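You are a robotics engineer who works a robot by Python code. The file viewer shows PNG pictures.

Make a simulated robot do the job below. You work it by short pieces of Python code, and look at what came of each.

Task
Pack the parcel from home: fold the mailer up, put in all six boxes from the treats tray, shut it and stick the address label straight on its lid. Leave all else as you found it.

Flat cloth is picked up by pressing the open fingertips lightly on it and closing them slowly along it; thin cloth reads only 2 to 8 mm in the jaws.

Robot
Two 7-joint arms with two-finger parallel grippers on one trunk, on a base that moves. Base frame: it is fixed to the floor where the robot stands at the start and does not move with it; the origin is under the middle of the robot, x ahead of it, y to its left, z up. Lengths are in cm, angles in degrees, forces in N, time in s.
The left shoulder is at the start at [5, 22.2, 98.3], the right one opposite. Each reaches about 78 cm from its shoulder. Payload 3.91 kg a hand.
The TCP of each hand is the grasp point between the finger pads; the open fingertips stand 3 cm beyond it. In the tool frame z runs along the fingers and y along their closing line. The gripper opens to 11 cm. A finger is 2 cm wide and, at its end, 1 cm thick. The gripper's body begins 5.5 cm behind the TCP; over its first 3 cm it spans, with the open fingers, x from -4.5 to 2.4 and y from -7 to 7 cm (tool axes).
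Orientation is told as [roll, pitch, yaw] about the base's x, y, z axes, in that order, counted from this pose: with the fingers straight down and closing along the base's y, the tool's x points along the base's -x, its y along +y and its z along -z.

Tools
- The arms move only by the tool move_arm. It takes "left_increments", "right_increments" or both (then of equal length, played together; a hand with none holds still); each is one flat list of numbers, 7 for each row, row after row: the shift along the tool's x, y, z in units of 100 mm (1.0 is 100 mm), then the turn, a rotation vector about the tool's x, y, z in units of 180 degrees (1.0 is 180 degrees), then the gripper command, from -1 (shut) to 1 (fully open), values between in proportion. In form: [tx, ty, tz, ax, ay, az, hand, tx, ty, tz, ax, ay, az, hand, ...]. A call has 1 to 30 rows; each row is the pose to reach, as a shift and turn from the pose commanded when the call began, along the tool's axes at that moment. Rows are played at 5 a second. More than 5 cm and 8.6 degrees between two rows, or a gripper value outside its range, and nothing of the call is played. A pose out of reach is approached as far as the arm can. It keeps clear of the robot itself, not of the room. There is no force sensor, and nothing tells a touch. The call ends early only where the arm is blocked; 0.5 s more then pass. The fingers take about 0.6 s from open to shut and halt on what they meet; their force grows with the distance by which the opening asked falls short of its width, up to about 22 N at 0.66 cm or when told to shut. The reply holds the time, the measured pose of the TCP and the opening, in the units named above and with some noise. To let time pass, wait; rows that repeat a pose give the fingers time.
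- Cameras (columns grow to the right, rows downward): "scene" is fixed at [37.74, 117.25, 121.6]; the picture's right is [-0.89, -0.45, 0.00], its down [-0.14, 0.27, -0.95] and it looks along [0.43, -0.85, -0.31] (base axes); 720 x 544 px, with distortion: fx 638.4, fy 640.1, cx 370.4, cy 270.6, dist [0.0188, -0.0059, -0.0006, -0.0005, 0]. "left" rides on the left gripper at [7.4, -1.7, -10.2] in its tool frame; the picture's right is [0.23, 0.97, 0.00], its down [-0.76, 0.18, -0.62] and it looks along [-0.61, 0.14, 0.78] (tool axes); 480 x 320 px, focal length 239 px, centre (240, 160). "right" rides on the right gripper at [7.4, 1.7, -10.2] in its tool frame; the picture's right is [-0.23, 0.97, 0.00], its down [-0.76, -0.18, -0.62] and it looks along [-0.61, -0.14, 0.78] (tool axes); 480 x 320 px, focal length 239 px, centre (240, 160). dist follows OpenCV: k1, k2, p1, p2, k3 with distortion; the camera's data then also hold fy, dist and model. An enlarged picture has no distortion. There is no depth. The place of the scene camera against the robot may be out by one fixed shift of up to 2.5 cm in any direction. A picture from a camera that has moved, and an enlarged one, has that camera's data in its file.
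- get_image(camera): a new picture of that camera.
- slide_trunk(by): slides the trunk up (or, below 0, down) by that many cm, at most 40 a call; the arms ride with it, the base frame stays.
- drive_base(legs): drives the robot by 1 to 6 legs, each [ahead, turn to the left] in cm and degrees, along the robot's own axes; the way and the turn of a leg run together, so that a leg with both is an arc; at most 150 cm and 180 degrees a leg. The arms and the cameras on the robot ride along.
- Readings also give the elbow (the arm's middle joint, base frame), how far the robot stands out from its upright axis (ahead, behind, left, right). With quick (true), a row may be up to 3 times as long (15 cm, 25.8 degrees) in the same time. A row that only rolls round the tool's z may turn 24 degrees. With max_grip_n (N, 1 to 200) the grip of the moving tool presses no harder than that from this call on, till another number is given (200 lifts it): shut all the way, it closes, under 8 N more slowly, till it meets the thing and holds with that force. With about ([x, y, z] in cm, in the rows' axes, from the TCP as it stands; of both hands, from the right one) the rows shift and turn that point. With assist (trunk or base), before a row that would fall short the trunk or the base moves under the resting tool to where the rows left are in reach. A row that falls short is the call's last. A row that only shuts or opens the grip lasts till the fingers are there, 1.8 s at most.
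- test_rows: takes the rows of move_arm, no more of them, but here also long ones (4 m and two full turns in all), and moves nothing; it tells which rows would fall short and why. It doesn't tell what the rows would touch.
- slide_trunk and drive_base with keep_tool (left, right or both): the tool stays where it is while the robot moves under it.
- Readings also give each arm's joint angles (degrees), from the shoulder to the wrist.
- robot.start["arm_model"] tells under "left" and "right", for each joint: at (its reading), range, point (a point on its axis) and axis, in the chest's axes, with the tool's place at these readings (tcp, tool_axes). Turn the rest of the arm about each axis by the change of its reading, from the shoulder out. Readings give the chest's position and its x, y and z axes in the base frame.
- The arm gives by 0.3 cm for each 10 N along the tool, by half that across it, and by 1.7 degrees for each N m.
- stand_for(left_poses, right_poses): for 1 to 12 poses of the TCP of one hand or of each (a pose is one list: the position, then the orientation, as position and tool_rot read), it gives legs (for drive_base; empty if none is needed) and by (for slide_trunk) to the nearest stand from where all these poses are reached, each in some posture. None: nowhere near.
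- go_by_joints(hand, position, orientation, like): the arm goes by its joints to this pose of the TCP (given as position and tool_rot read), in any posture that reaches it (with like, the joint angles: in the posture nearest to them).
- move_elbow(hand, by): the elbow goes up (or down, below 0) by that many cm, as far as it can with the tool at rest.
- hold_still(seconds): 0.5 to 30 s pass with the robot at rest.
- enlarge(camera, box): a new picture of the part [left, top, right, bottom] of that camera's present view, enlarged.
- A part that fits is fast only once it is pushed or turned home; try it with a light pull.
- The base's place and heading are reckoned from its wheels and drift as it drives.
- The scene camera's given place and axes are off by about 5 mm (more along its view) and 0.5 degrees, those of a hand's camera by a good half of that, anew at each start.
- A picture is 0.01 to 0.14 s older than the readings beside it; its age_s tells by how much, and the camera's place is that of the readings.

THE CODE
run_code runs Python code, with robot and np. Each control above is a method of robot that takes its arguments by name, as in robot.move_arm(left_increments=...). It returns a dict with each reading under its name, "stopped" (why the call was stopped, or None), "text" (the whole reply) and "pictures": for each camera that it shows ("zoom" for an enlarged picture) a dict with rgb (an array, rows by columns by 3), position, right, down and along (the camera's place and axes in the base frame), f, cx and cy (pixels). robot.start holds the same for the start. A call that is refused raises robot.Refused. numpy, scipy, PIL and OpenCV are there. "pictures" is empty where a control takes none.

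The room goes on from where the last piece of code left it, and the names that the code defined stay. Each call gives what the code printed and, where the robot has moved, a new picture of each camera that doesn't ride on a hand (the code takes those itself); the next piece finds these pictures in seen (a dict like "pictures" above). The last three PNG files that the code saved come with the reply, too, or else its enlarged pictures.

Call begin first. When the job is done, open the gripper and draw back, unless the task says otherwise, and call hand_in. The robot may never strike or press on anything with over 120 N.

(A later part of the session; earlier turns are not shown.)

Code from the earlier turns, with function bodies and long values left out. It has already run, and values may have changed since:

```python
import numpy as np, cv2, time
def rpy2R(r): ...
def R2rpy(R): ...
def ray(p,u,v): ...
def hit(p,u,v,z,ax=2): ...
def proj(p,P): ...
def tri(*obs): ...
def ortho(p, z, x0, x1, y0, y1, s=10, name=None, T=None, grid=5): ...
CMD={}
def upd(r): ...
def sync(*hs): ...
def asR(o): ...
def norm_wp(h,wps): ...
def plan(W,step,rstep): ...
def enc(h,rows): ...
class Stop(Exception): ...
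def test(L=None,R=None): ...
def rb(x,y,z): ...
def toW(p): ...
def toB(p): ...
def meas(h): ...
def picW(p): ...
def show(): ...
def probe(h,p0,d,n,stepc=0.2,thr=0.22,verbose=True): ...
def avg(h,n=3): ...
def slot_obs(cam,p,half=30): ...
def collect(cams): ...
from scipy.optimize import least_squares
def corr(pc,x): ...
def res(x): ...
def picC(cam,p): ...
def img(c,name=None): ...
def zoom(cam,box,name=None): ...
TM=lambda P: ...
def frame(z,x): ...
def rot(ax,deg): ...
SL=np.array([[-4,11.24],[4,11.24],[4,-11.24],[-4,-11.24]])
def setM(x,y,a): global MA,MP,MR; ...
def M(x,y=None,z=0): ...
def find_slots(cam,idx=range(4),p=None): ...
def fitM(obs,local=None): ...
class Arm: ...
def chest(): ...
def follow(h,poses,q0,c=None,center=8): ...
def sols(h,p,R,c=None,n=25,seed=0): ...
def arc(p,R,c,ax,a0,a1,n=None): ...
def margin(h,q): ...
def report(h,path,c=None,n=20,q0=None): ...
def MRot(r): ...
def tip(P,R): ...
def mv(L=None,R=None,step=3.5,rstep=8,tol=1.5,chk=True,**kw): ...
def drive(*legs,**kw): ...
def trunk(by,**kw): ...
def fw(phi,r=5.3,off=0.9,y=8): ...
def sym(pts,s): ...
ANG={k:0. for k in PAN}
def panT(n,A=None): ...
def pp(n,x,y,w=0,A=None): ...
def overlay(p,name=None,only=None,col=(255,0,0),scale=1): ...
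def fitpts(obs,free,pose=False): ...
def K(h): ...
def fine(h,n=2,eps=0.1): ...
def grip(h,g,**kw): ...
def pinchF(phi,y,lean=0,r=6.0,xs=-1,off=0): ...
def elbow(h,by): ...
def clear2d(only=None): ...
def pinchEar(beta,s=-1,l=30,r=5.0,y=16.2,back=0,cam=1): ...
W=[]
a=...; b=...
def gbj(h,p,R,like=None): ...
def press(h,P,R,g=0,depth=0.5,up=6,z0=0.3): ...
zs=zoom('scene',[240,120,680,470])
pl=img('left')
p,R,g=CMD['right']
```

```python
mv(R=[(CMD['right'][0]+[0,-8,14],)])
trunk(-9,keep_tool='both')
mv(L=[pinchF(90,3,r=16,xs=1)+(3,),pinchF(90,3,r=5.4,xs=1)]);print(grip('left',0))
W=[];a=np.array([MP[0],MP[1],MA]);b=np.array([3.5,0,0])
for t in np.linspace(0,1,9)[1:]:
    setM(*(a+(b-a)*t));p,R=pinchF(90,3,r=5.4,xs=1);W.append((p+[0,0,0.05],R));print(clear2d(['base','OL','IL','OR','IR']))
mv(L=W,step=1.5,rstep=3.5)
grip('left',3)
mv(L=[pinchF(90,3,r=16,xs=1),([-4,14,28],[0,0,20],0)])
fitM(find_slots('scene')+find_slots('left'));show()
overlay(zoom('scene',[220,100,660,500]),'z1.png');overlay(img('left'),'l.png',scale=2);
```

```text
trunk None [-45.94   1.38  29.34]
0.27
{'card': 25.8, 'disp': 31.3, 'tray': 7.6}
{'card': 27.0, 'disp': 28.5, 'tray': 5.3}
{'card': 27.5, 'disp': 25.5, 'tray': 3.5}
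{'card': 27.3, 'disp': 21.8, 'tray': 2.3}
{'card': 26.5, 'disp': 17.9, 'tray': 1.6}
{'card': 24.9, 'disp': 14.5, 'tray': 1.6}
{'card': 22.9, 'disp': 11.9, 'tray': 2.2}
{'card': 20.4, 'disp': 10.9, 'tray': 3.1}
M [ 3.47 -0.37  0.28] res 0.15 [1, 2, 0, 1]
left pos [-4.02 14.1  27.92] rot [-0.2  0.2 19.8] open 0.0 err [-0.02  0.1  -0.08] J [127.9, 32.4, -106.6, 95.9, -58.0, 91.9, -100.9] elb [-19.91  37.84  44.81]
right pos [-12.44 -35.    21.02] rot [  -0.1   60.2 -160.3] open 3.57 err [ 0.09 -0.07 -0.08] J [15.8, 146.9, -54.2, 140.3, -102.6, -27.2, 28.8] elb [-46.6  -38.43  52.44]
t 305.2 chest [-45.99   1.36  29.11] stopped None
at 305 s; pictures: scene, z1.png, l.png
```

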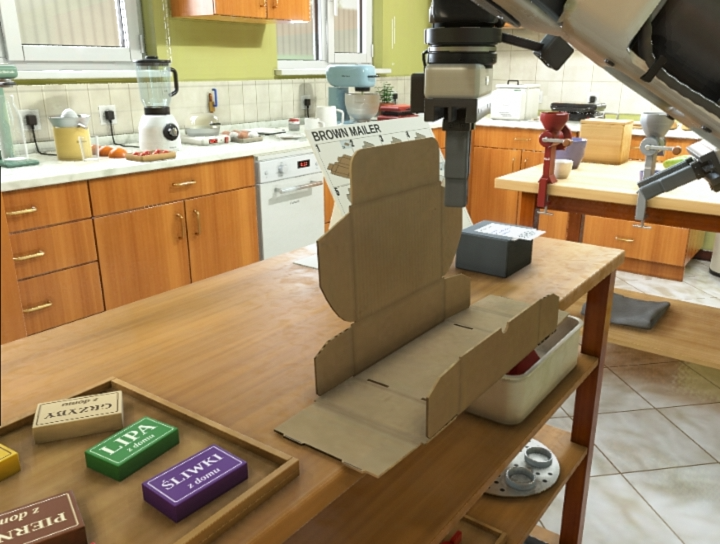

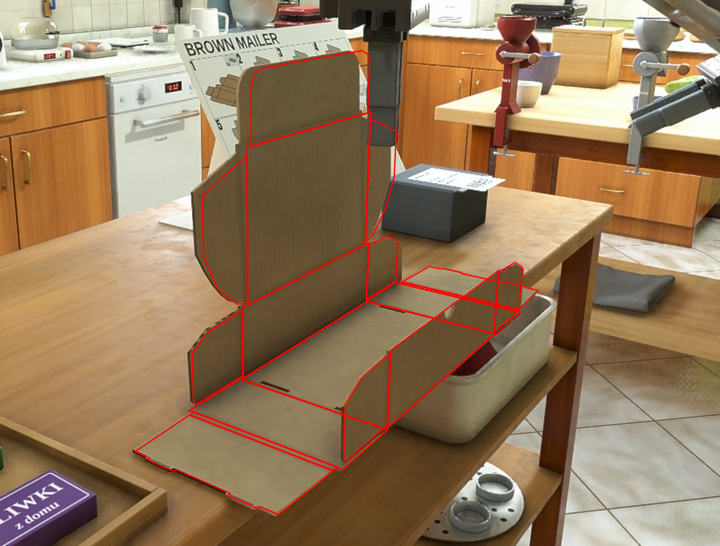

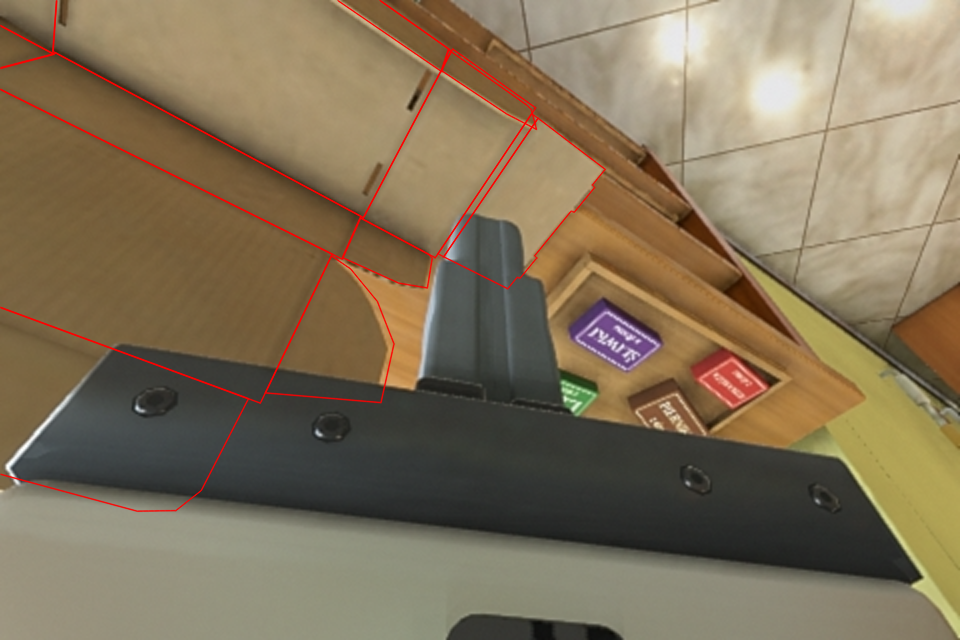

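```python
ANG['B']=87.7;ANG['F']=89.5
def earB(a,s,beta=90,l=47,r=4.8,y=16.8,back=0):
    b=np.radians(beta);up=np.array([np.cos(b),0,np.sin(b)]);L=np.radians(l)
    Rf=rot(up,s*a);out=Rf@np.array([0,s,0.])
    z=-np.sin(L)*up-np.cos(L)*out;x=np.cos(L)*up-np.sin(L)*out
    return (M(np.array([7.55,11.55*s,0.12])+up*r+out*(y-11.55)-z*back),MR@frame(z,x))
def earF(a,s,phi=90,r=5.3,y=15.3,back=0):
    b=np.radians(phi);up=np.array([-np.cos(b),0,np.sin(b)])
    out=rot(up,-s*a)@np.array([0,s,0.])
    return (M(np.array([-7.55,11.55*s,0.12])+up*(r+back)+out*(y-11.55)),MR@frame(-up,-out))
for h,s in(('left',1),('right',-1)):
    print(h,'B');report(h,[earB(0,s,back=7)]+[earB(a,s) for a in range(0,121,10)],n=25)
    print(h,'F');report(h,[earF(0,s,back=7)]+[earF(a,s) for a in range(0,121,10)],n=15)
```

```text
left B
  left q0 [ 85.  40. -92.  58. -48.  73. -81.] q1 [  89.   13. -108.   92. -132.   89.  117.] el [-17.  41.  27.] [-12.  29.  28.] mar 17 err 
  left q0 [  57.   24.  -21.   58. -104.  102.  -73.] q1 [  86.   14. -104.   92. -135.   92.  115.] el [-17.  35.  16.] [-12.  29.  27.] mar 10 err 
  left q0 [ 68.  36. -55.  58. -75.  86. -74.] q1 [  87.   14. -106.   92. -133.   91.  116.] el [-17.  40.  21.] [-12.  29.  27.] mar 13 err 
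  left q0 [ 100.   36. -124.   58.  -21.   66.  -92.] q1 [  90.   13. -109.   92. -131.   89.  117.] el [-16.  40.  32.] [-12.  28.  28.] mar 19 err 
left F
  left q0 [ 103.   38. -101.  107.  -81.   84.  -22.] q1 [  91.   26. -100.   94.  -90.   81. -142.] el [-17.  41.  34.] [-13.  35.  29.] mar 30 err 
  left q0 [ 80.  38. -73. 107. -95. 103. -22.] q1 [  91.   26.  -99.   94.  -90.   81. -142.] el [-17.  40.  25.] [-13.  35.  29.] mar 12 err 
  left q0 [ 123.   31. -127.  107.  -67.   66.  -28.] q1 [  91.   26. -100.   94.  -90.   80. -142.] el [-18.  38.  43.] [-13.  35.  29.] mar 20 err 
right B
  right q0 [ 86.  41. -93.  53. -46.  77. -86.] q1 [  88.   20. -107.   97. -135.   89.  115.] el [-17. -39.  27.] [-12. -29.  28.] mar 17 err 
  right q0 [  60.   27.  -23.   53. -101.  102.  -79.] q1 [  83.   21. -101.   97. -139.   92.  111.] el [-17. -34.  17.] [-13. -30.  25.] mar 9 err 
  right q0 [ 69.  37. -55.  53. -74.  89. -79.] q1 [  85.   21. -104.   97. -137.   91.  113.] el [-17. -38.  21.] [-13. -30.  26.] mar 13 err 
  right q0 [  98.   38. -122.   53.  -23.   71.  -95.] q1 [  88.   20. -108.   97. -134.   89.  115.] el [-17. -38.  32.] [-12. -29.  28.] mar 18 err 
right F
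  right q0 [ 104.   44. -103.  109.  -81.   84.  -28.] q1 [  91.   32. -100.   97.  -91.   81. -145.] el [-19. -40.  34.] [-15. -35.  29.] mar 27 err 
  right q0 [ 78.  43. -71. 109. -95. 103. -27.] q1 [  90.   32.  -99.   97.  -91.   81. -145.] el [-18. -40.  25.] [-15. -35.  29.] mar 12 err 
  right q0 [ 122.   38. -127.  109.  -70.   69.  -32.] q1 [  91.   32. -100.   97.  -91.   81. -145.] el [-20. -38.  41.] [-15. -35.  29.] mar 20 err
at 305 s; pictures: none, as the robot has not moved
```

```python
mv(R=[([-10,-36,28],)])
gbj('right',[-6,-30,28],[0,0,0],like=[128,45,-105,100,-60,92,-125])
press('right',M(1,-20),MRot([0,0,0]),g=8)
E=dict(l=44,r=5.1,y=16.8)
mv(L=[([0,26,24],[0,0,60],3),earB(0,1,87.7,back=12,**E),earB(0,1,87.7,back=7,**E)]);print(fine('left'))
overlay(zoom('scene',[180,100,620,500]),'z1.png');overlay(img('left'),'l.png',scale=2);show()
```

```text
right [130.7, 61.7, -107.9, 101.1, -67.8, 104.3, -140.9] None
press [  4.56 -20.52   0.2 ] e [ 0.05 -0.26 -0.23]
[-0.13  0.35  0.21]
left pos [11.18 21.86 10.28] rot [ 3.1 45.9 92.3] open 2.99 err [-0.13  0.35  0.21] J [89.0, 36.9, -104.6, 51.4, -33.7, 73.4, -88.0] elb [-15.96  40.3   29.18]
right pos [  4.59 -20.49   3.2 ] rot [0.  0.  0.1] open 7.93 err [ 0.02 -0.13  0.17] J [97.6, 37.3, -117.1, 83.6, -81.0, 68.5, -137.0] elb [-16.2  -37.59  32.86]
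t 319.1 chest [-46.01   1.4   30.18] stopped None
at 319 s; pictures: scene, z1.png, l.png
```

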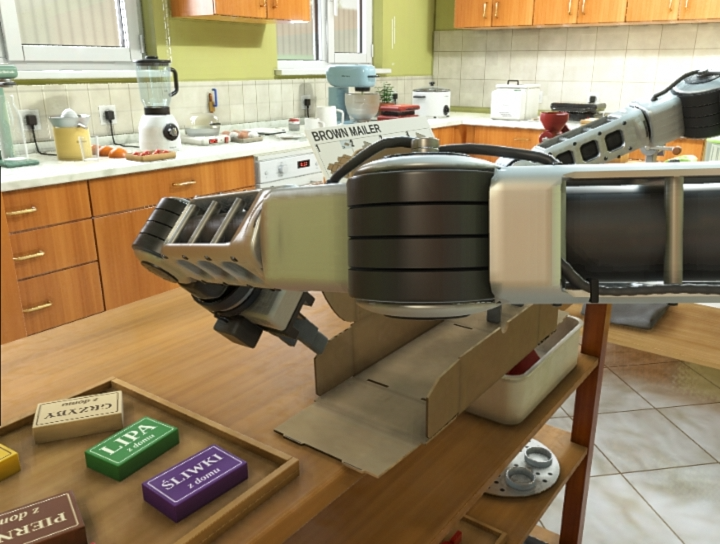

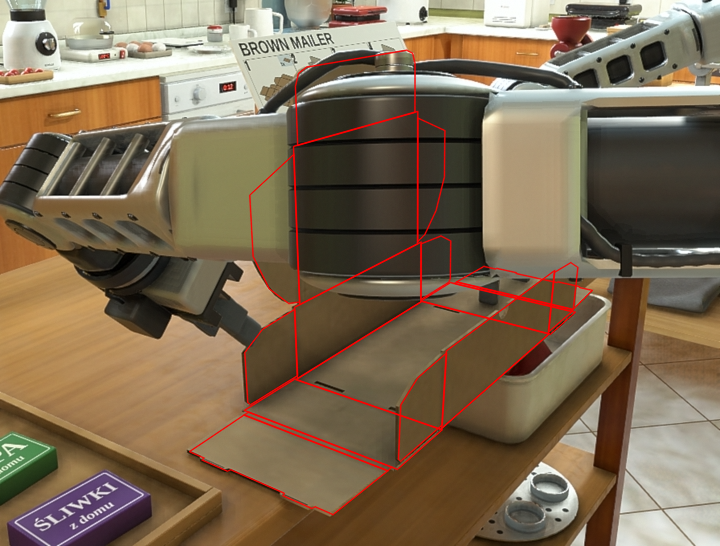

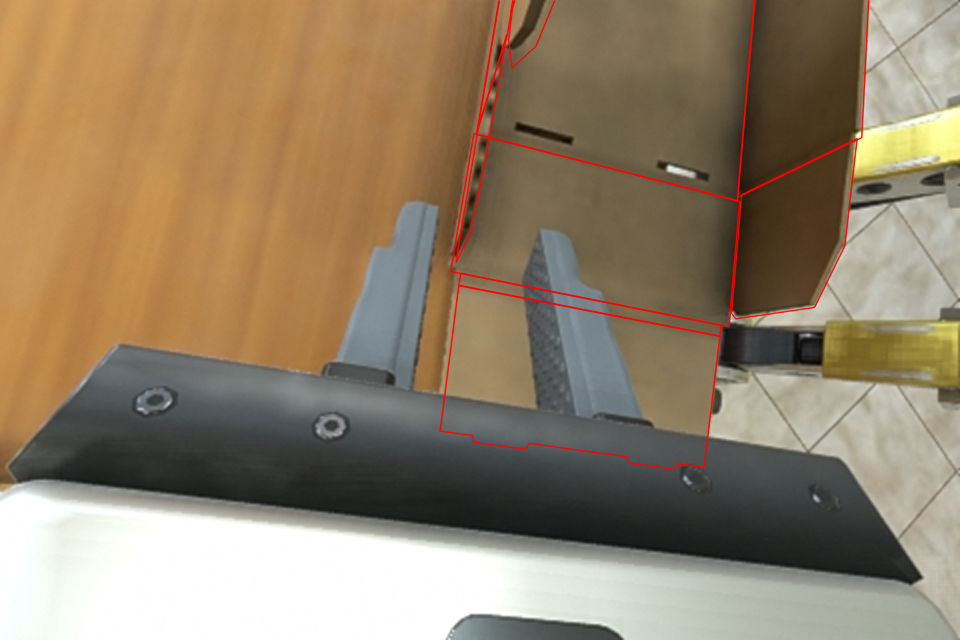

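```python
mv(L=[earB(0,1,87.7,**E)],step=2);print(fine('left',1));print(grip('left',0))
mv(L=[earB(0,1,90.5,**E)]+[earB(a,1,90.5,**E) for a in range(6,61,6)])
ANG['B']=90.5;ANG['eBL']=60;overlay(zoom('scene',[220,160,620,500]),'z1.png')
mv(L=[earB(a,1,90.5,**E) for a in list(range(66,116,6))+[118]])
ANG['eBL']=118;overlay(zoom('scene',[220,160,620,500]),'z2.png');overlay(img('left'),'l.png',scale=2);show()
```

```text
[-0.02 -0.09  0.12]
0.23
left pos [6.3  8.59 5.43] rot [   0.6   46.5 -151.6] open 0.26 err [ 0.   -0.14  0.25] J [64.6, 15.9, -81.9, 94.4, -160.3, 101.6, 98.3] elb [-14.43  29.59  18.12]
right pos [  4.77 -20.4    3.33] rot [ 0.  -0.4  0.1] open 7.94 err [ 0.2  -0.04  0.3 ] J [97.5, 37.1, -117.1, 83.5, -81.1, 68.3, -136.8] elb [-16.57 -37.09  32.54]
t 328.3 chest [-46.07   1.45  30.25] stopped None
at 328 s; pictures: scene, z1.png, z2.png, l.png
```

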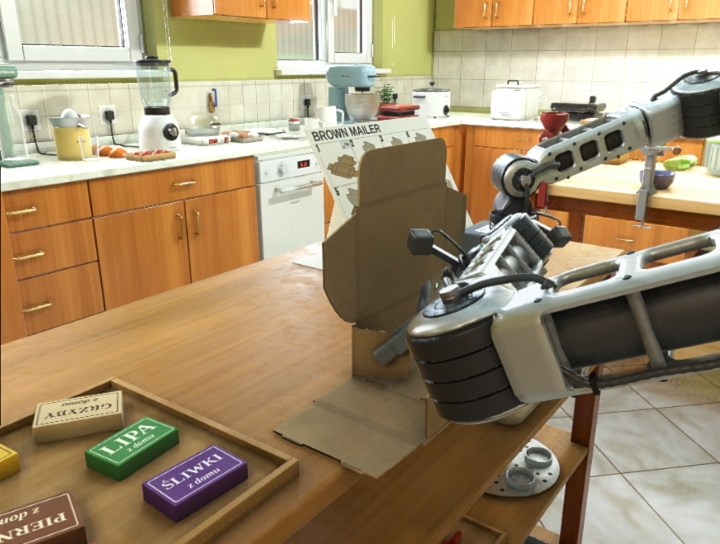

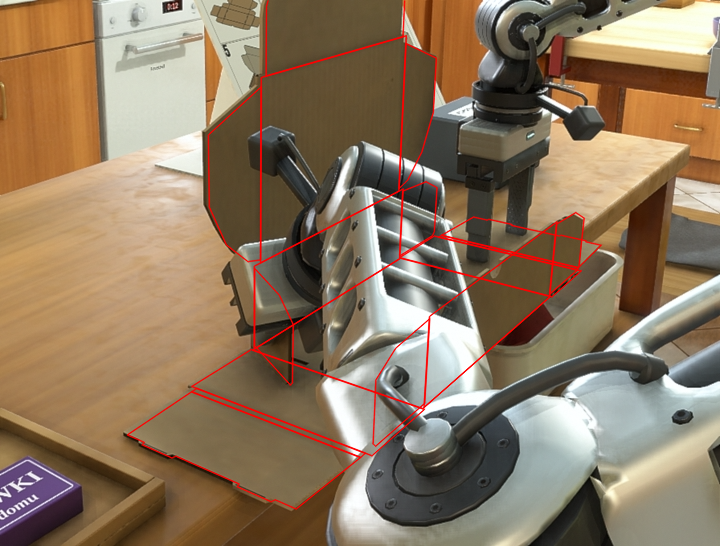

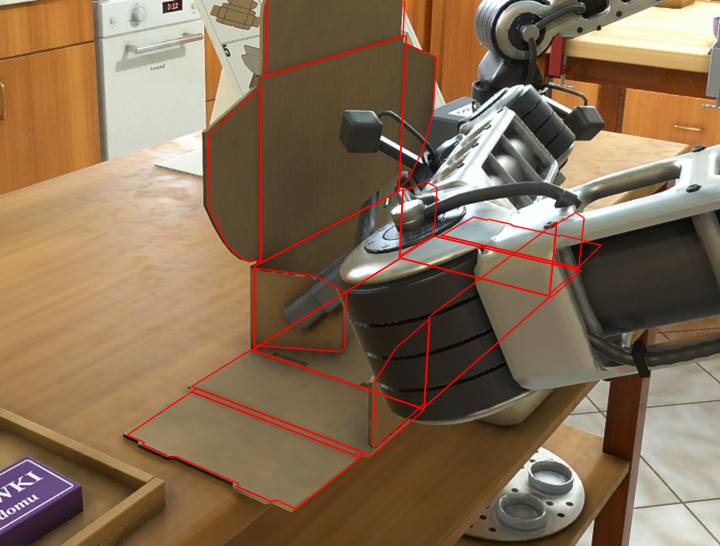

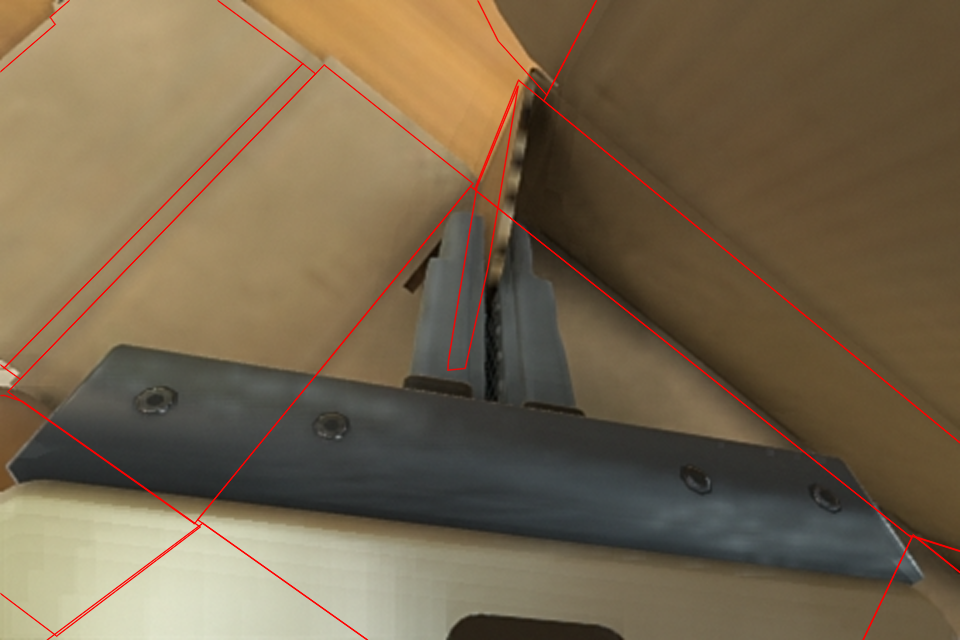

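```python
upd(robot.hold_still(seconds=25))
mv(L=[earB(a,1,90.5,**E) for a in (112,106,100,95,91)])
mv(L=[(None,None,g) for g in (1,2,3,3)])
mv(L=[earB(91,1,90.5,back=7,**E)],step=2.5)
mv(L=[([-5,14,22],[0,0,90],3)])
ANG['eBL']=90;ANG['B']=89
fitM(find_slots('scene')+find_slots('left'))
overlay(zoom('scene',[220,160,620,500]),'z2.png');overlay(img('left'),'l.png',scale=2);show()
```

```text
M [ 3.7  -0.22  0.07] res 0.16 [2, 0]
left pos [-4.76 13.89 22.13] rot [ 0.1  0.1 89.8] open 3.04 err [ 0.24 -0.11  0.13] J [98.4, 36.1, -80.3, 104.3, -79.3, 102.2, -20.4] elb [-16.36  39.47  34.53]
right pos [  4.77 -20.38   3.33] rot [-0.  -0.3  0.2] open 7.94 err [ 0.2  -0.02  0.3 ] J [97.1, 37.0, -117.2, 83.3, -81.3, 67.8, -136.8] elb [-16.09 -37.39  32.78]
t 360.5 chest [-46.08   1.42  30.65] stopped None
at 360 s; pictures: scene, z2.png, l.png
```

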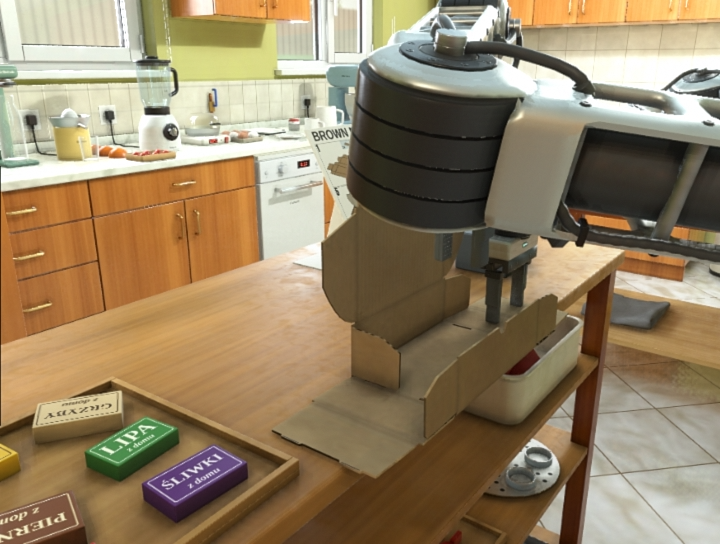

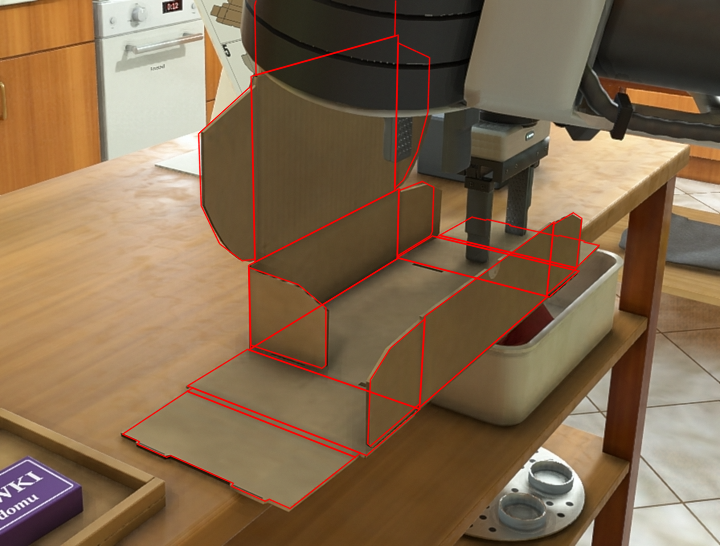

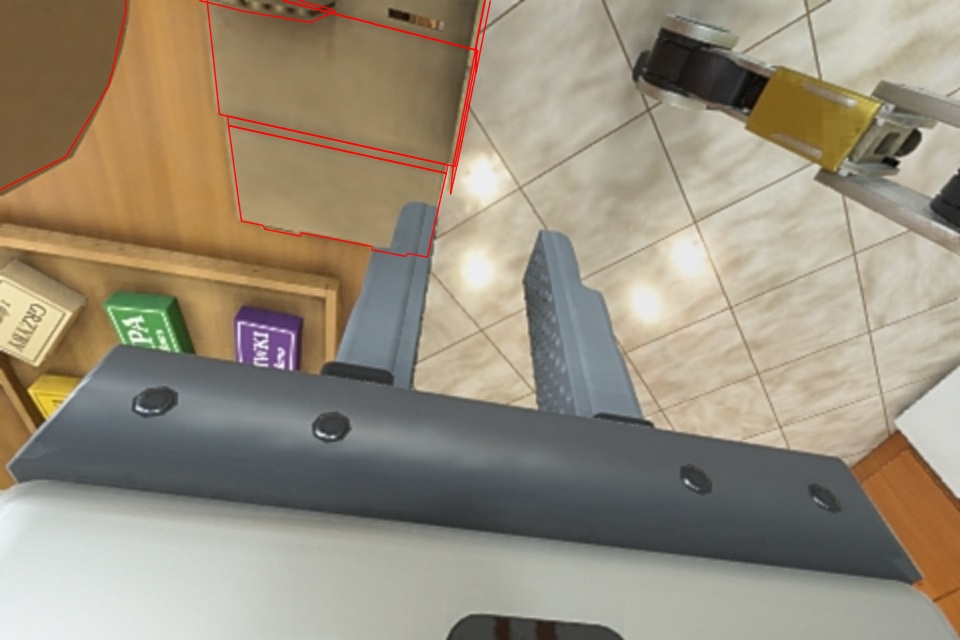

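```python
mv(L=[earF(0,1,back=7),earF(0,1)],step=2.5);print(fine('left',1));print(grip('left',0))
mv(L=[earF(a,1,90.5) for a in list(range(6,116,6))+[119]]);show()
ANG['eFL']=119;overlay(zoom('scene',[220,160,620,500]),'z1.png')
upd(robot.hold_still(seconds=25))
mv(L=[earF(a,1,90.5) for a in (112,106,100,95,91)])
mv(L=[(None,None,g) for g in (1,2,3,3)])
mv(L=[earF(91,1,back=8),([-6,14,22],[0,0,0],3)])
ANG['eFL']=90
fitM(find_slots('scene')+find_slots('left'))
overlay(zoom('scene',[220,160,620,500]),'z2.png');overlay(img('left'),'l.png',scale=2);
```

```text
[ 0.03 -0.24  0.08]
0.27
left pos [-0.72  9.51  5.59] rot [ -0.1   0.9 -28.9] open 0.27 err [-0.18  0.    0.2 ] J [83.5, 25.7, -93.2, 91.9, -95.4, 84.9, -142.3] elb [-13.79  34.98  27.77]
right pos [  4.75 -20.39   3.33] rot [ 0.  -0.3  0.3] open 7.94 err [ 0.18 -0.02  0.3 ] J [96.8, 36.9, -117.3, 83.1, -81.4, 67.6, -136.9] elb [-15.9  -37.32  32.94]
t 368.0 chest [-46.04   1.45  30.93] stopped None
M [ 3.02 -0.27  2.61] res 0.05 [2, 2]
at 398 s; pictures: scene, z1.png, z2.png, l.png
```

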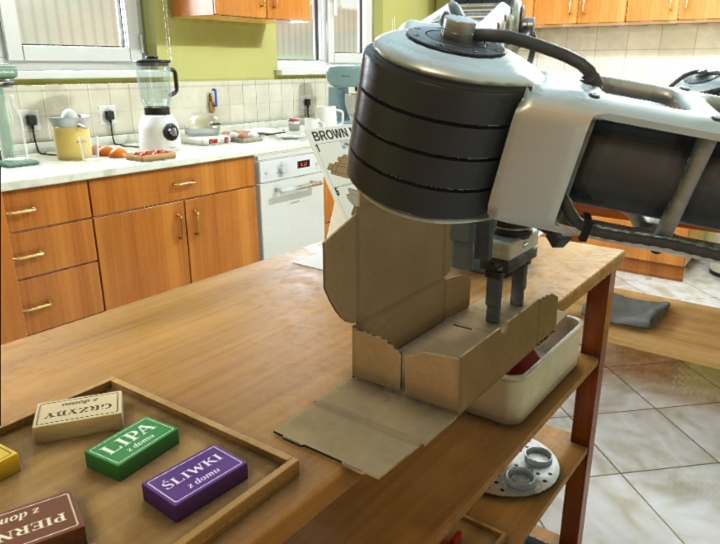

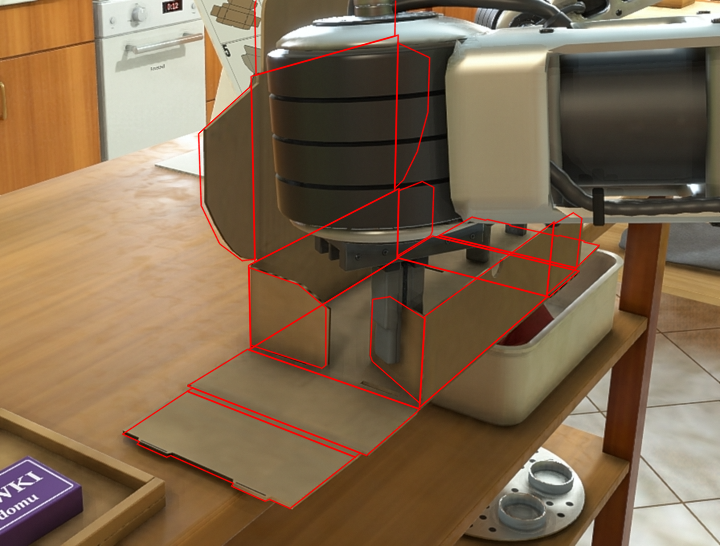

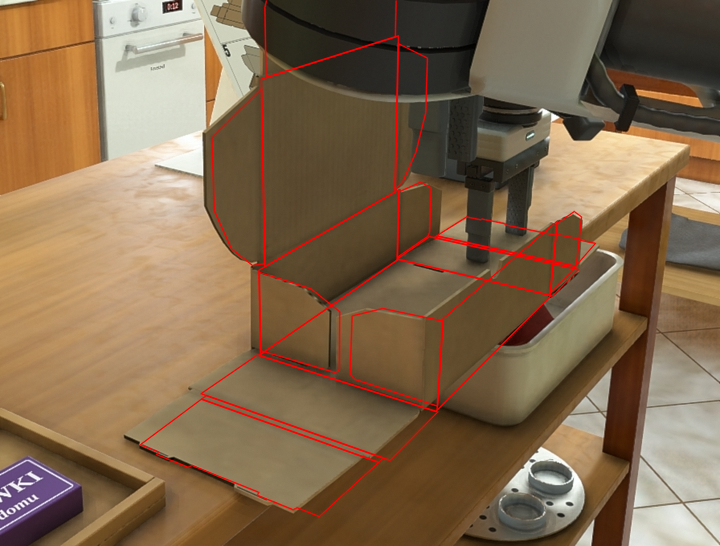

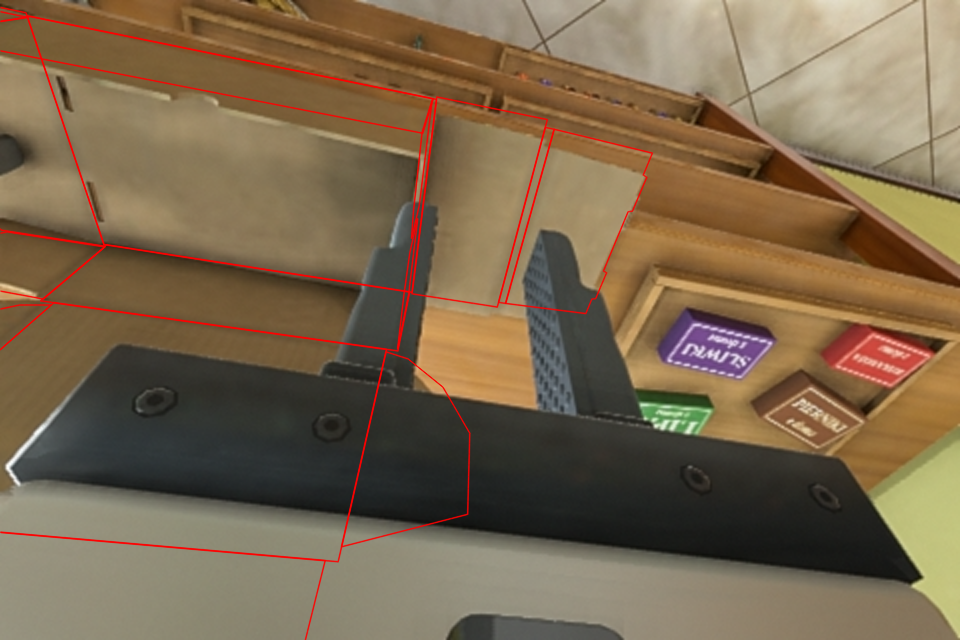

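```python
def fitM(obs):
    if not obs:print('no slots');return
    A=np.array([SL[i] for i,_ in obs]);B=np.array([b for _,b in obs]);a0=MA
    f=lambda x:np.r_[(A@rot('z',x[2])[:2,:2].T+x[:2]-B).ravel(),(x[2]-a0)*0.15]
    s=least_squares(f,[MP[0],MP[1],MA]);setM(*s.x);print('M',s.x,'res',np.abs(s.fun[:-1]).max().round(2),[i for i,_ in obs])
setM(3.62,-0.22,0.15)
press('left',M(1,20),MRot([0,0,0]),g=8)
mv(R=[(M(1,-20,10),),([-2,-26,22],[0,0,-60],3),earB(0,-1,89,back=12,**E),earB(0,-1,89,back=7,**E)]);print(fine('right'))
fitM(find_slots('right')+find_slots('scene'))
overlay(zoom('scene',[220,140,640,500]),'z1.png');overlay(img('right'),'r.png',scale=2);show()
```

```text
press [ 4.24 19.68  0.25] e [-0.25 -0.02  0.16]
[0.15 0.09 0.04]
M [3.38 0.02 0.15] res 0.0 [2]
left pos [ 4.25 19.67  3.24] rot [0.1 0.1 0.4] open 7.96 err [-0.32 -0.11  0.6 ] J [81.1, 35.8, -92.4, 83.1, -96.1, 81.8, -131.9] elb [-15.97  39.49  26.45]
right pos [ 11.55 -21.95  10.12] rot [ -0.9  45.9 -90.3] open 3.02 err [0.15 0.09 0.04] J [86.9, 38.1, -102.1, 46.8, -35.1, 76.7, -92.8] elb [-16.48 -37.63  28.88]
t 407.0 chest [-46.16   1.38  30.58] stopped None
at 407 s; pictures: scene, z1.png, r.png
```

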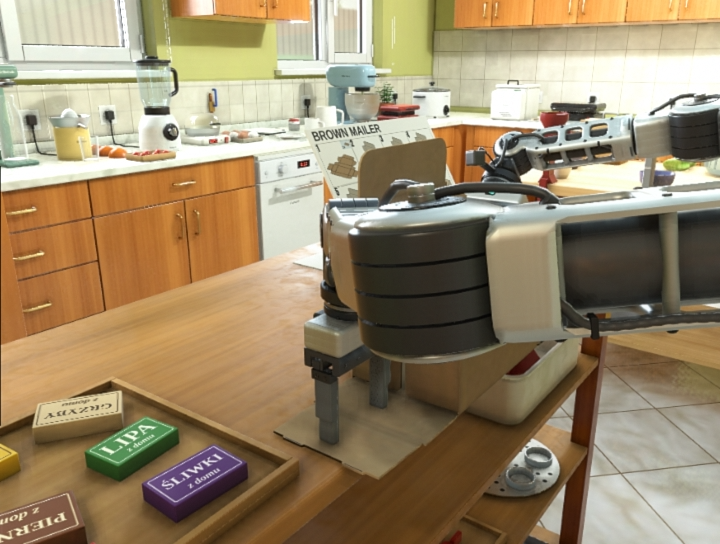

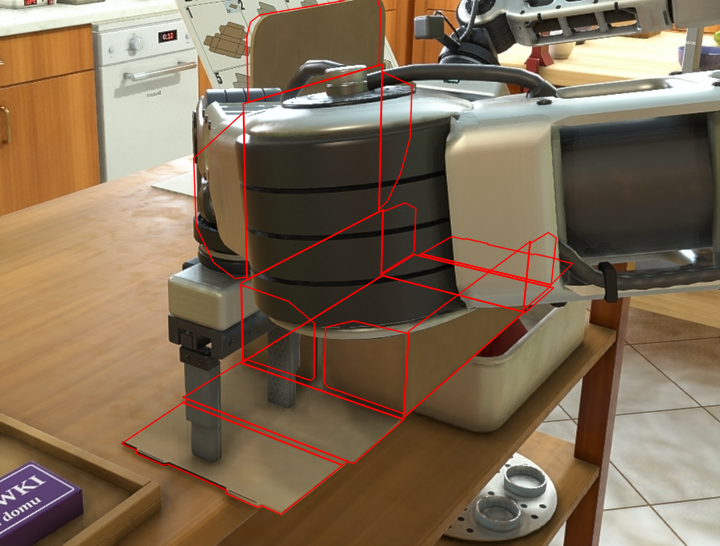

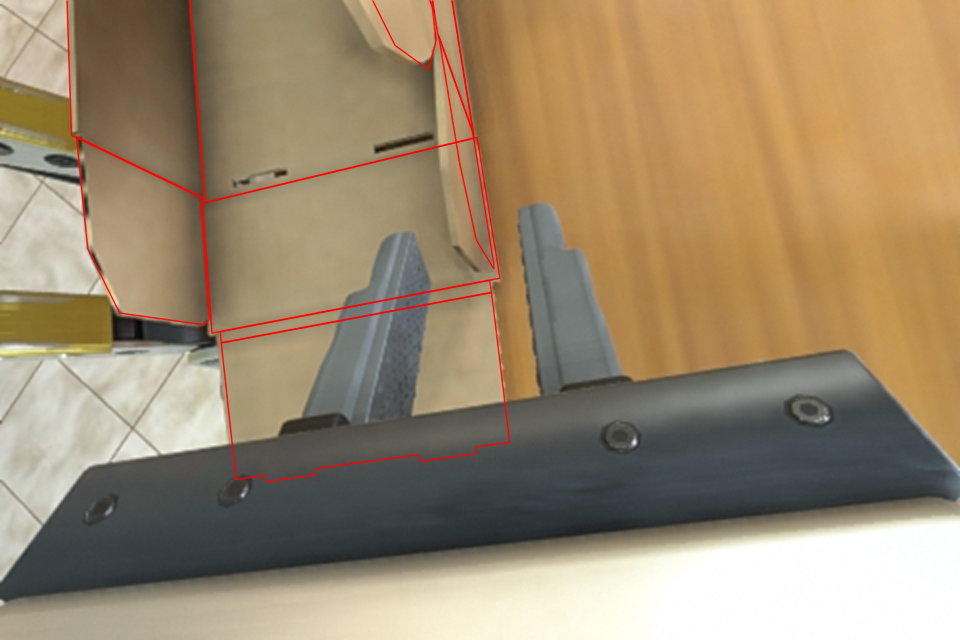

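```python
setM(3.45,-0.1,0.15)
mv(R=[earB(3,-1,90,**E)],step=2);print(fine('right',1));print(grip('right',0))
mv(R=[earB(a,-1,90.5,**E) for a in list(range(6,116,6))+[118]]);show()
ANG['B']=90;ANG['eBR']=118;overlay(img('right'),'r1.png',scale=2)
upd(robot.hold_still(seconds=25))
mv(R=[earB(a,-1,90.5,**E) for a in (112,106,100,95,91)])
mv(R=[(None,None,g) for g in (1,2,3,3)])
mv(R=[earB(91,-1,90.5,back=7,**E)],step=2.5)
ANG['eBR']=90;overlay(img('right'),'r2.png',scale=2)
mv(R=[([-5,-14,20],[0,0,-90],3),earF(0,-1,back=7)])
overlay(img('right'),'r3.png',scale=2)
```

```text
[-0.01 -0.12  0.04]
0.24
left pos [ 4.47 19.66  3.31] rot [ 0.   0.  -0.1] open 7.99 err [-0.1  -0.12  0.67] J [80.6, 35.4, -93.3, 82.5, -96.6, 80.4, -132.3] elb [-16.08  39.31  27.1 ]
right pos [ 6.   -9.36  5.13] rot [ -0.7  46.9 151.5] open 0.24 err [-0.35 -0.18 -0.05] J [89.8, 18.1, -115.6, 98.1, 42.0, -85.3, -58.6] elb [-12.16 -28.2   30.23]
t 414.9 chest [-46.     1.39  31.42] stopped None
NOT RUN (chunk 0): right hand would fall short: row 10, 11, 12, 13, 14, 15, 16 (row 10: joint 7 at its end (1 is at the shoulder); short by 1.1 cm and 9.0 degrees; another posture of the arm reaches the last pose; with assist the robot looks for a place from which the rows are in reach)
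Traceback (most recent call last):
  File "code58", line 10, in <module>
    mv(R=[([-5,-14,20],[0,0,-90],3),earF(0,-1,back=7)])
    ~~^^^^^^^^^^^^^^^^^^^^^^^^^^^^^^^^^^^^^^^^^^^^^^^^^
  File "code24", line 12, in mv
    print('NOT RUN (chunk %d):'%i,t);raise Stop('test')
                                     ^^^^^^^^^^^^^^^^^^
Stop: test
at 444 s; pictures: scene, r1.png, r2.png
```

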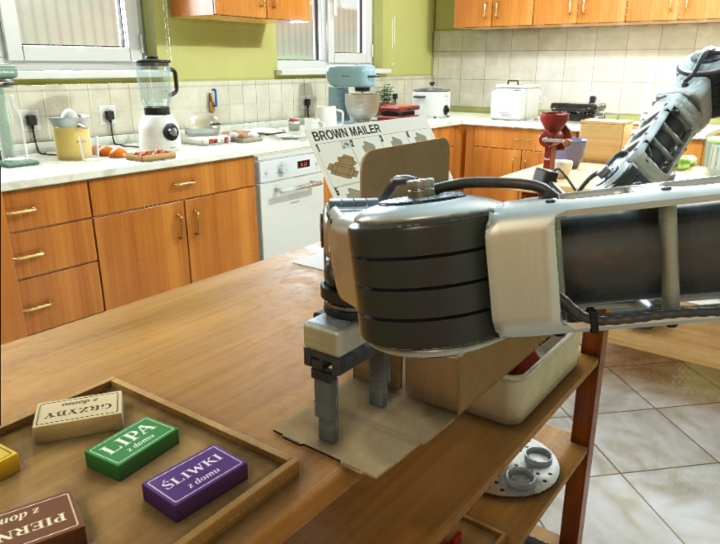

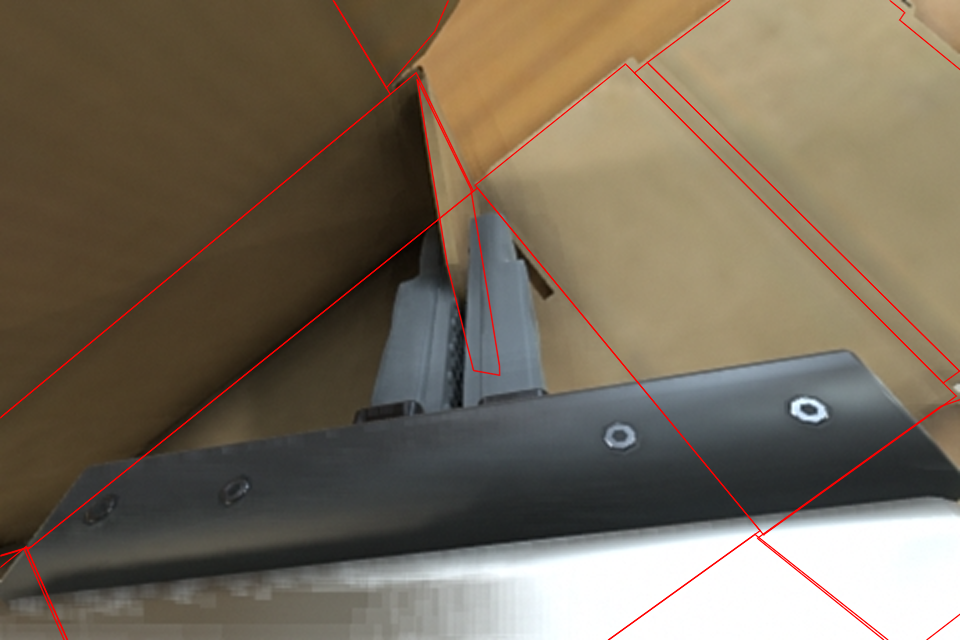

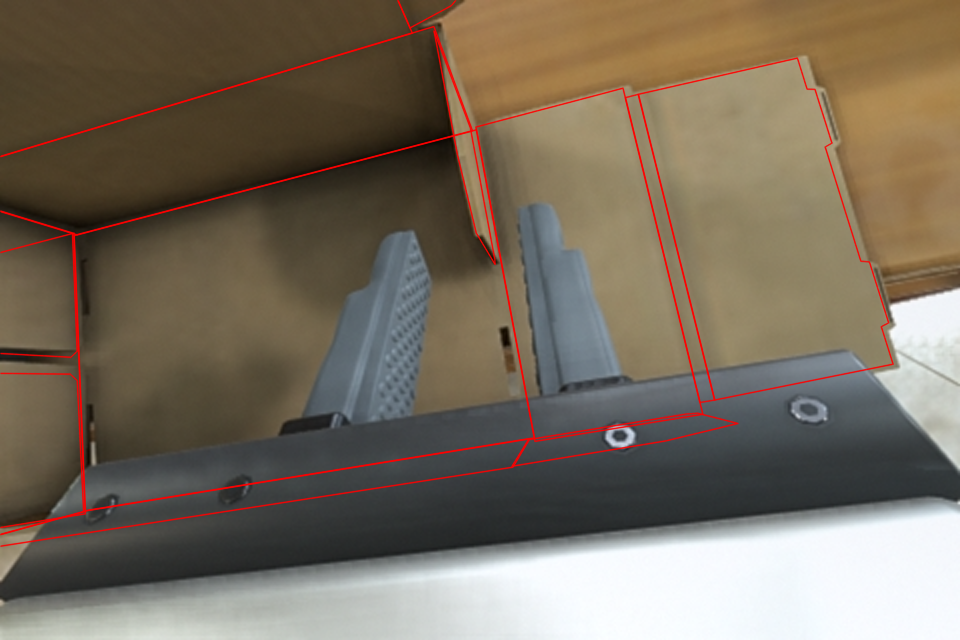

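```python
print(test(R=[([-2,-14,18],),([-6,-30,22],)]))
mv(R=[([-2,-14,18],),([-6,-30,22],)]);show()
gbj('right',[-8,-28,26],[0,0,-90],like=[120,50,-105,105,-65,95,-40])
mv(R=[earF(0,-1,back=14)+(3,),earF(0,-1,back=7)]);print(fine('right',1))
overlay(img('right'),'r3.png',scale=2)
```

```text
every row is in reach
left pos [ 4.47 19.66  3.31] rot [0.  0.  0.1] open 7.99 err [-0.1  -0.12  0.67] J [81.1, 35.6, -93.1, 82.8, -96.3, 80.9, -132.1] elb [-15.98  38.9   27.08]
right pos [ -6.17 -30.24  21.46] rot [ -0.6  46.5 178.7] open 3.01 err [-0.17 -0.24 -0.54] J [128.0, 91.8, -118.2, 141.0, 59.9, -68.0, -123.9] elb [-39.74 -50.86  30.64]
t 445.7 chest [-46.14   1.4   31.15] stopped None
right [136.3, 62.7, -119.3, 110.7, -66.8, 95.3, -46.2] None
[ 0.14 -0.11  0.11]
at 453 s; pictures: scene, r3.png
```

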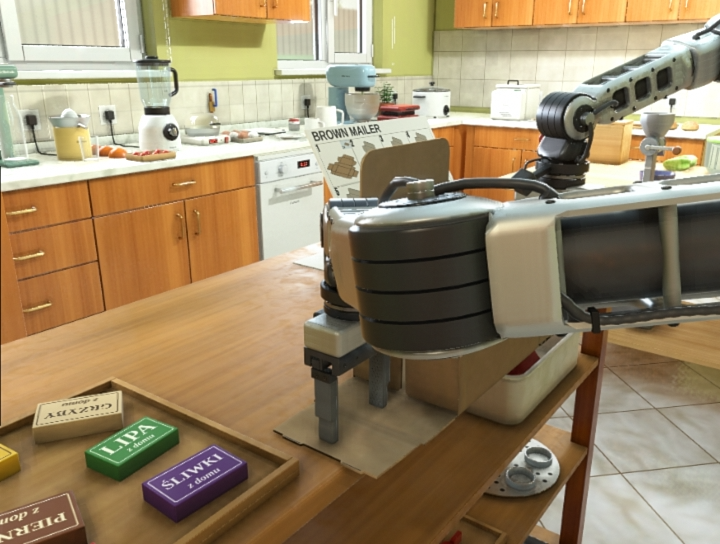

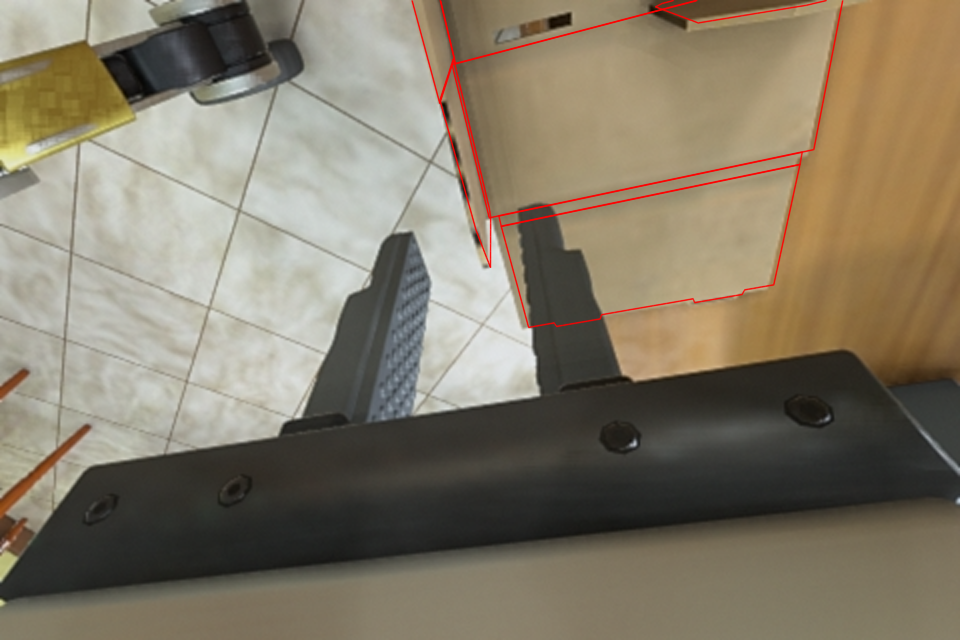

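```python
mv(R=[earF(0,-1)],step=2.5);print(fine('right',1));print(grip('right',0))
mv(R=[earF(a,-1,90.5) for a in list(range(6,116,6))+[119]]);show()
upd(robot.hold_still(seconds=25))
mv(R=[earF(a,-1,90.5) for a in (112,106,100,95,91)])
mv(R=[(None,None,g) for g in (1,2,3,3)])
mv(R=[earF(91,-1,back=8),([-6,-9,20],[0,0,0],3)])
ANG['eFR']=90
fitM(find_slots('right'))
overlay(zoom('scene',[220,160,620,500]),'z2.png');overlay(img('right'),'r.png',scale=2);
```

```text
[0.04 0.11 0.08]
0.21
left pos [ 4.5  19.7   3.31] rot [ 0.  -0.1  0.3] open 7.99 err [-0.07 -0.08  0.67] J [80.6, 35.7, -92.0, 82.9, -96.8, 81.6, -132.0] elb [-16.12  39.32  26.46]
right pos [-0.87 -9.95  5.55] rot [ 0.1  0.7 29.5] open 0.21 err [-0.12 -0.1   0.16] J [100.2, 28.0, -115.7, 95.6, -82.0, 69.0, -145.6] elb [-14.07 -33.49  34.86]
t 460.0 chest [-46.17   1.37  30.83] stopped None
M [ 5.04 -0.43  0.15] res 0.0 [0]
at 490 s; pictures: scene, z2.png, r.png
```

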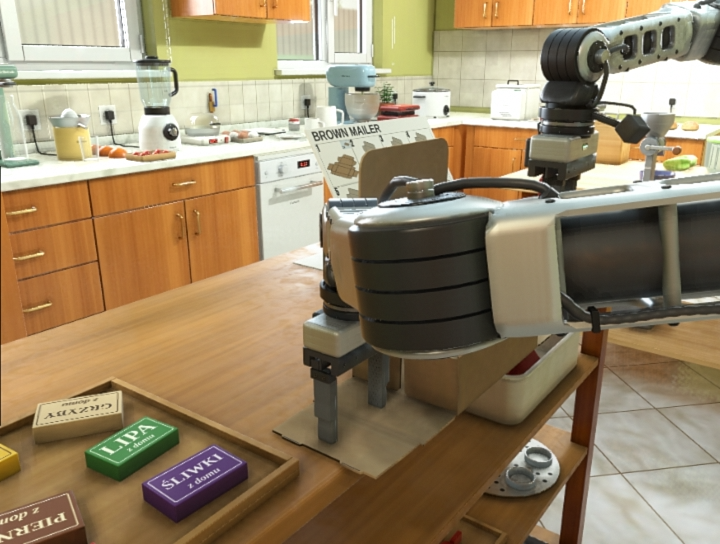

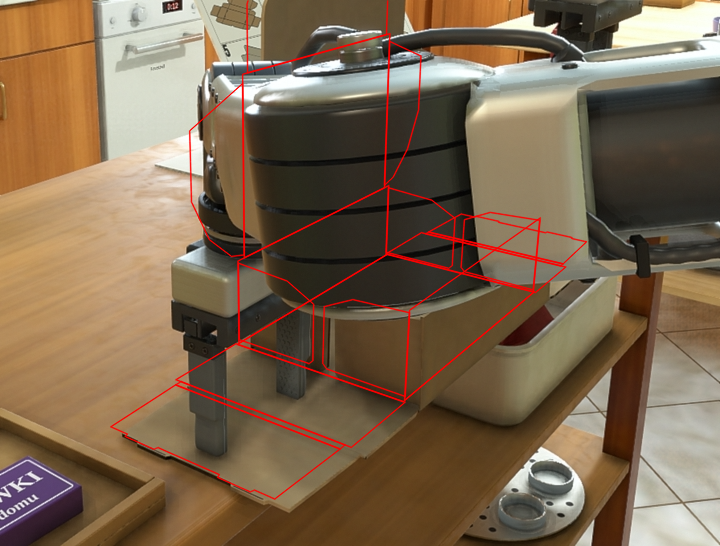

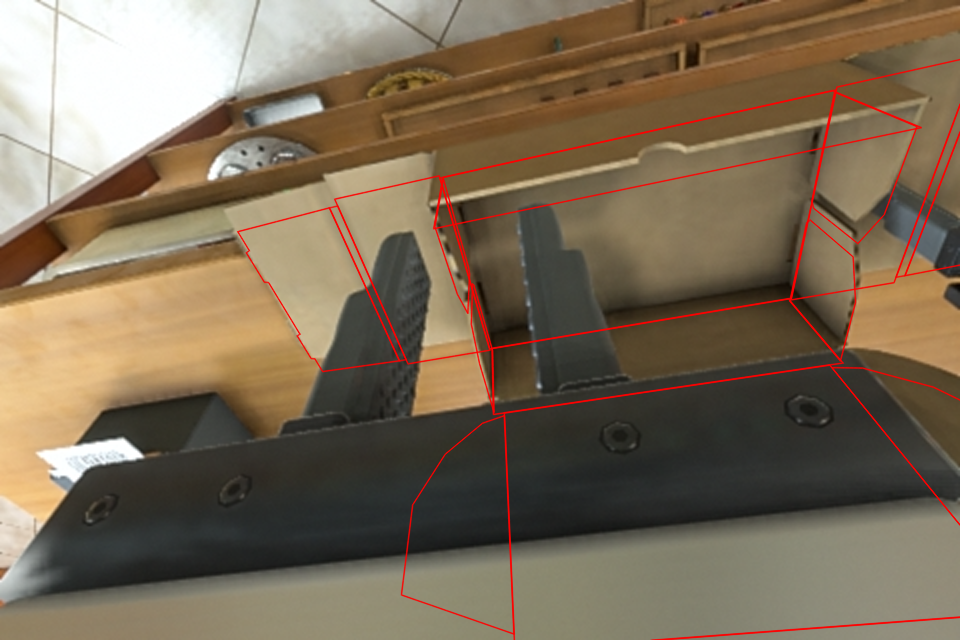

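```python
setM(3.45,-0.1,0.15)
def pinchI(s,th,rel,r=5.0,xm=-7.0,cam=1,dz=0):
    n='L' if s>0 else 'R';A=dict(ANG);A['O'+n]=th;A['br'+n]=rel/2;A['I'+n]=rel/2
    R,t=panT('I'+n,A)
    return (R@np.array([xm,s*(19.6+r),0])+t+[0,0,dz],frame(R@[1,0,0],cam*(R@[0,s,0])))
for h,s in(('right',-1),('left',1)):
  for cam in(1,-1):
    path=[pinchI(s,0,0,xm=-13,cam=cam)]+[pinchI(s,0,a,cam=cam) for a in range(0,161,16)]+[pinchI(s,t,160-t,cam=cam) for t in range(10,81,10)]
    print(h,cam);report(h,path,n=25)
overlay(img('right'),'r.png',scale=2);
```

```text
right 1
  right q0 [ -36.   20.   -5.  118.   67.   17. -142.] q1 [  44.   36.  -94.  124.  -48.  -91. -156.] el [-56. -31.   7.] [-23. -37.  13.] mar 14 err 
  right q0 [-33. -12.  16. 118. -72.  21. -20.] q1 [  46.   36.  -96.  124.  -47.  -92. -155.] el [-55. -15.   6.] [-23. -37.  14.] mar 11 err 
  right q0 [-35.  -1.   9. 118. 135. -11. 138.] q1 [ -2.  20. -45. 124. 117.  53.  -2.] el [-57. -21.   6.] [-41. -30.   3.] mar 20 err 
  right q0 [-36.   7.   4. 118.   5.   8. -87.] q1 [  45.   36.  -94.  124.  -48.  -91. -156.] el [-57. -24.   6.] [-23. -37.  13.] mar 15 err 
  right q0 [  47.   61. -120.  118.  -66.  -88.   39.] q1 [  50.   36. -100.  124.  -46.  -94. -153.] el [-30. -46.  20.] [-22. -37.  15.] mar 19 err 
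right -1
  right q0 [-35.   1.   7. 118. -37.  10. 131.] q1 [ -3.  19. -43. 124. -63. -51.  -3.] el [-57. -22.   6.] [-41. -29.   3.] mar 20 err 
  right q0 [-35.  -1.   8. 118. 135. -11. -42.] q1 [  41.   36.  -91.  124.  131.   89. -158.] el [-57. -21.   6.] [-24. -37.  12.] mar 14 err 
  right q0 [-35.  -3.  10. 118. -54.  13. 146.] q1 [ -2.  20. -45. 124. -63. -53.  -2.] el [-56. -20.   6.] [-41. -30.   3.] mar 20 err 
  right q0 [  0.  62. -65. 118. 103.  67.  32.] q1 [  43.   36.  -93.  124.  131.   90. -157.] el [-40. -46.  16.] [-24. -37.  13.] mar 15 err 
  right q0 [-34.  -8.  13. 118. 114. -17. -24.] q1 [  41.   36.  -91.  124.  131.   89. -158.] el [-56. -17.   6.] [-24. -37.  12.] mar 14 err 
left 1
  left q0 [ -35.   13.   -7.  118.   63.   15. -145.] q1 [  47.   30.  -97.  120.  -46.  -95. -156.] el [-56.  30.   6.] [-22.  37.  13.] mar 11 err 
  left q0 [-35. -13.  10. 118. -67.  17. -29.] q1 [  48.   29.  -98.  120.  -46.  -96. -156.] el [-56.  17.   6.] [-21.  36.  13.] mar 10 err 
  left q0 [-36.  -5.   5. 118. 136. -10. 133.] q1 [ -2.  13. -46. 120. 113.  53.  -4.] el [-57.  21.   6.] [-41.  29.   2.] mar 18 err 
  left q0 [-36.   1.   1. 118.  -0.   8. -88.] q1 [  47.   30.  -97.  120.  -46.  -95. -156.] el [-57.  24.   6.] [-21.  37.  13.] mar 12 err 
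  left q0 [  46.   56. -119.  118.  -64.  -92.   34.] q1 [  51.   29. -101.  120.  -44.  -97. -154.] el [-29.  47.  18.] [-20.  36.  14.] mar 18 err 
  left q0 [-35.  -8.   7. 118. 125. -13. 142.] q1 [ -2.  13. -46. 120. 113.  53.  -4.] el [-56.  20.   6.] [-41.  29.   2.] mar 15 err 
left -1
  left q0 [-36.  -5.   5. 118. -41.  10. 129.] q1 [ -2.  14. -47. 120. -66. -53.  -4.] el [-57.  21.   6.] [-41.  29.   2.] mar 18 err 
  left q0 [-36.  -5.   5. 118. 136. -10. -48.] q1 [  43.   30.  -92.  120.  131.   92. -159.] el [-57.  21.   6.] [-23.  37.  11.] mar 13 err 
  left q0 [  3.  57. -68. 118. 104.  69.  26.] q1 [  44.   30.  -94.  120.  132.   93. -158.] el [-39.  48.  14.] [-23.  37.  12.] mar 14 err 
  left q0 [-35. -12.  10. 118. 115. -16. -30.] q1 [  43.   30.  -92.  120.  131.   92. -159.] el [-56.  18.   6.] [-23.  37.  11.] mar 11 err
at 490 s; pictures: r.png
```

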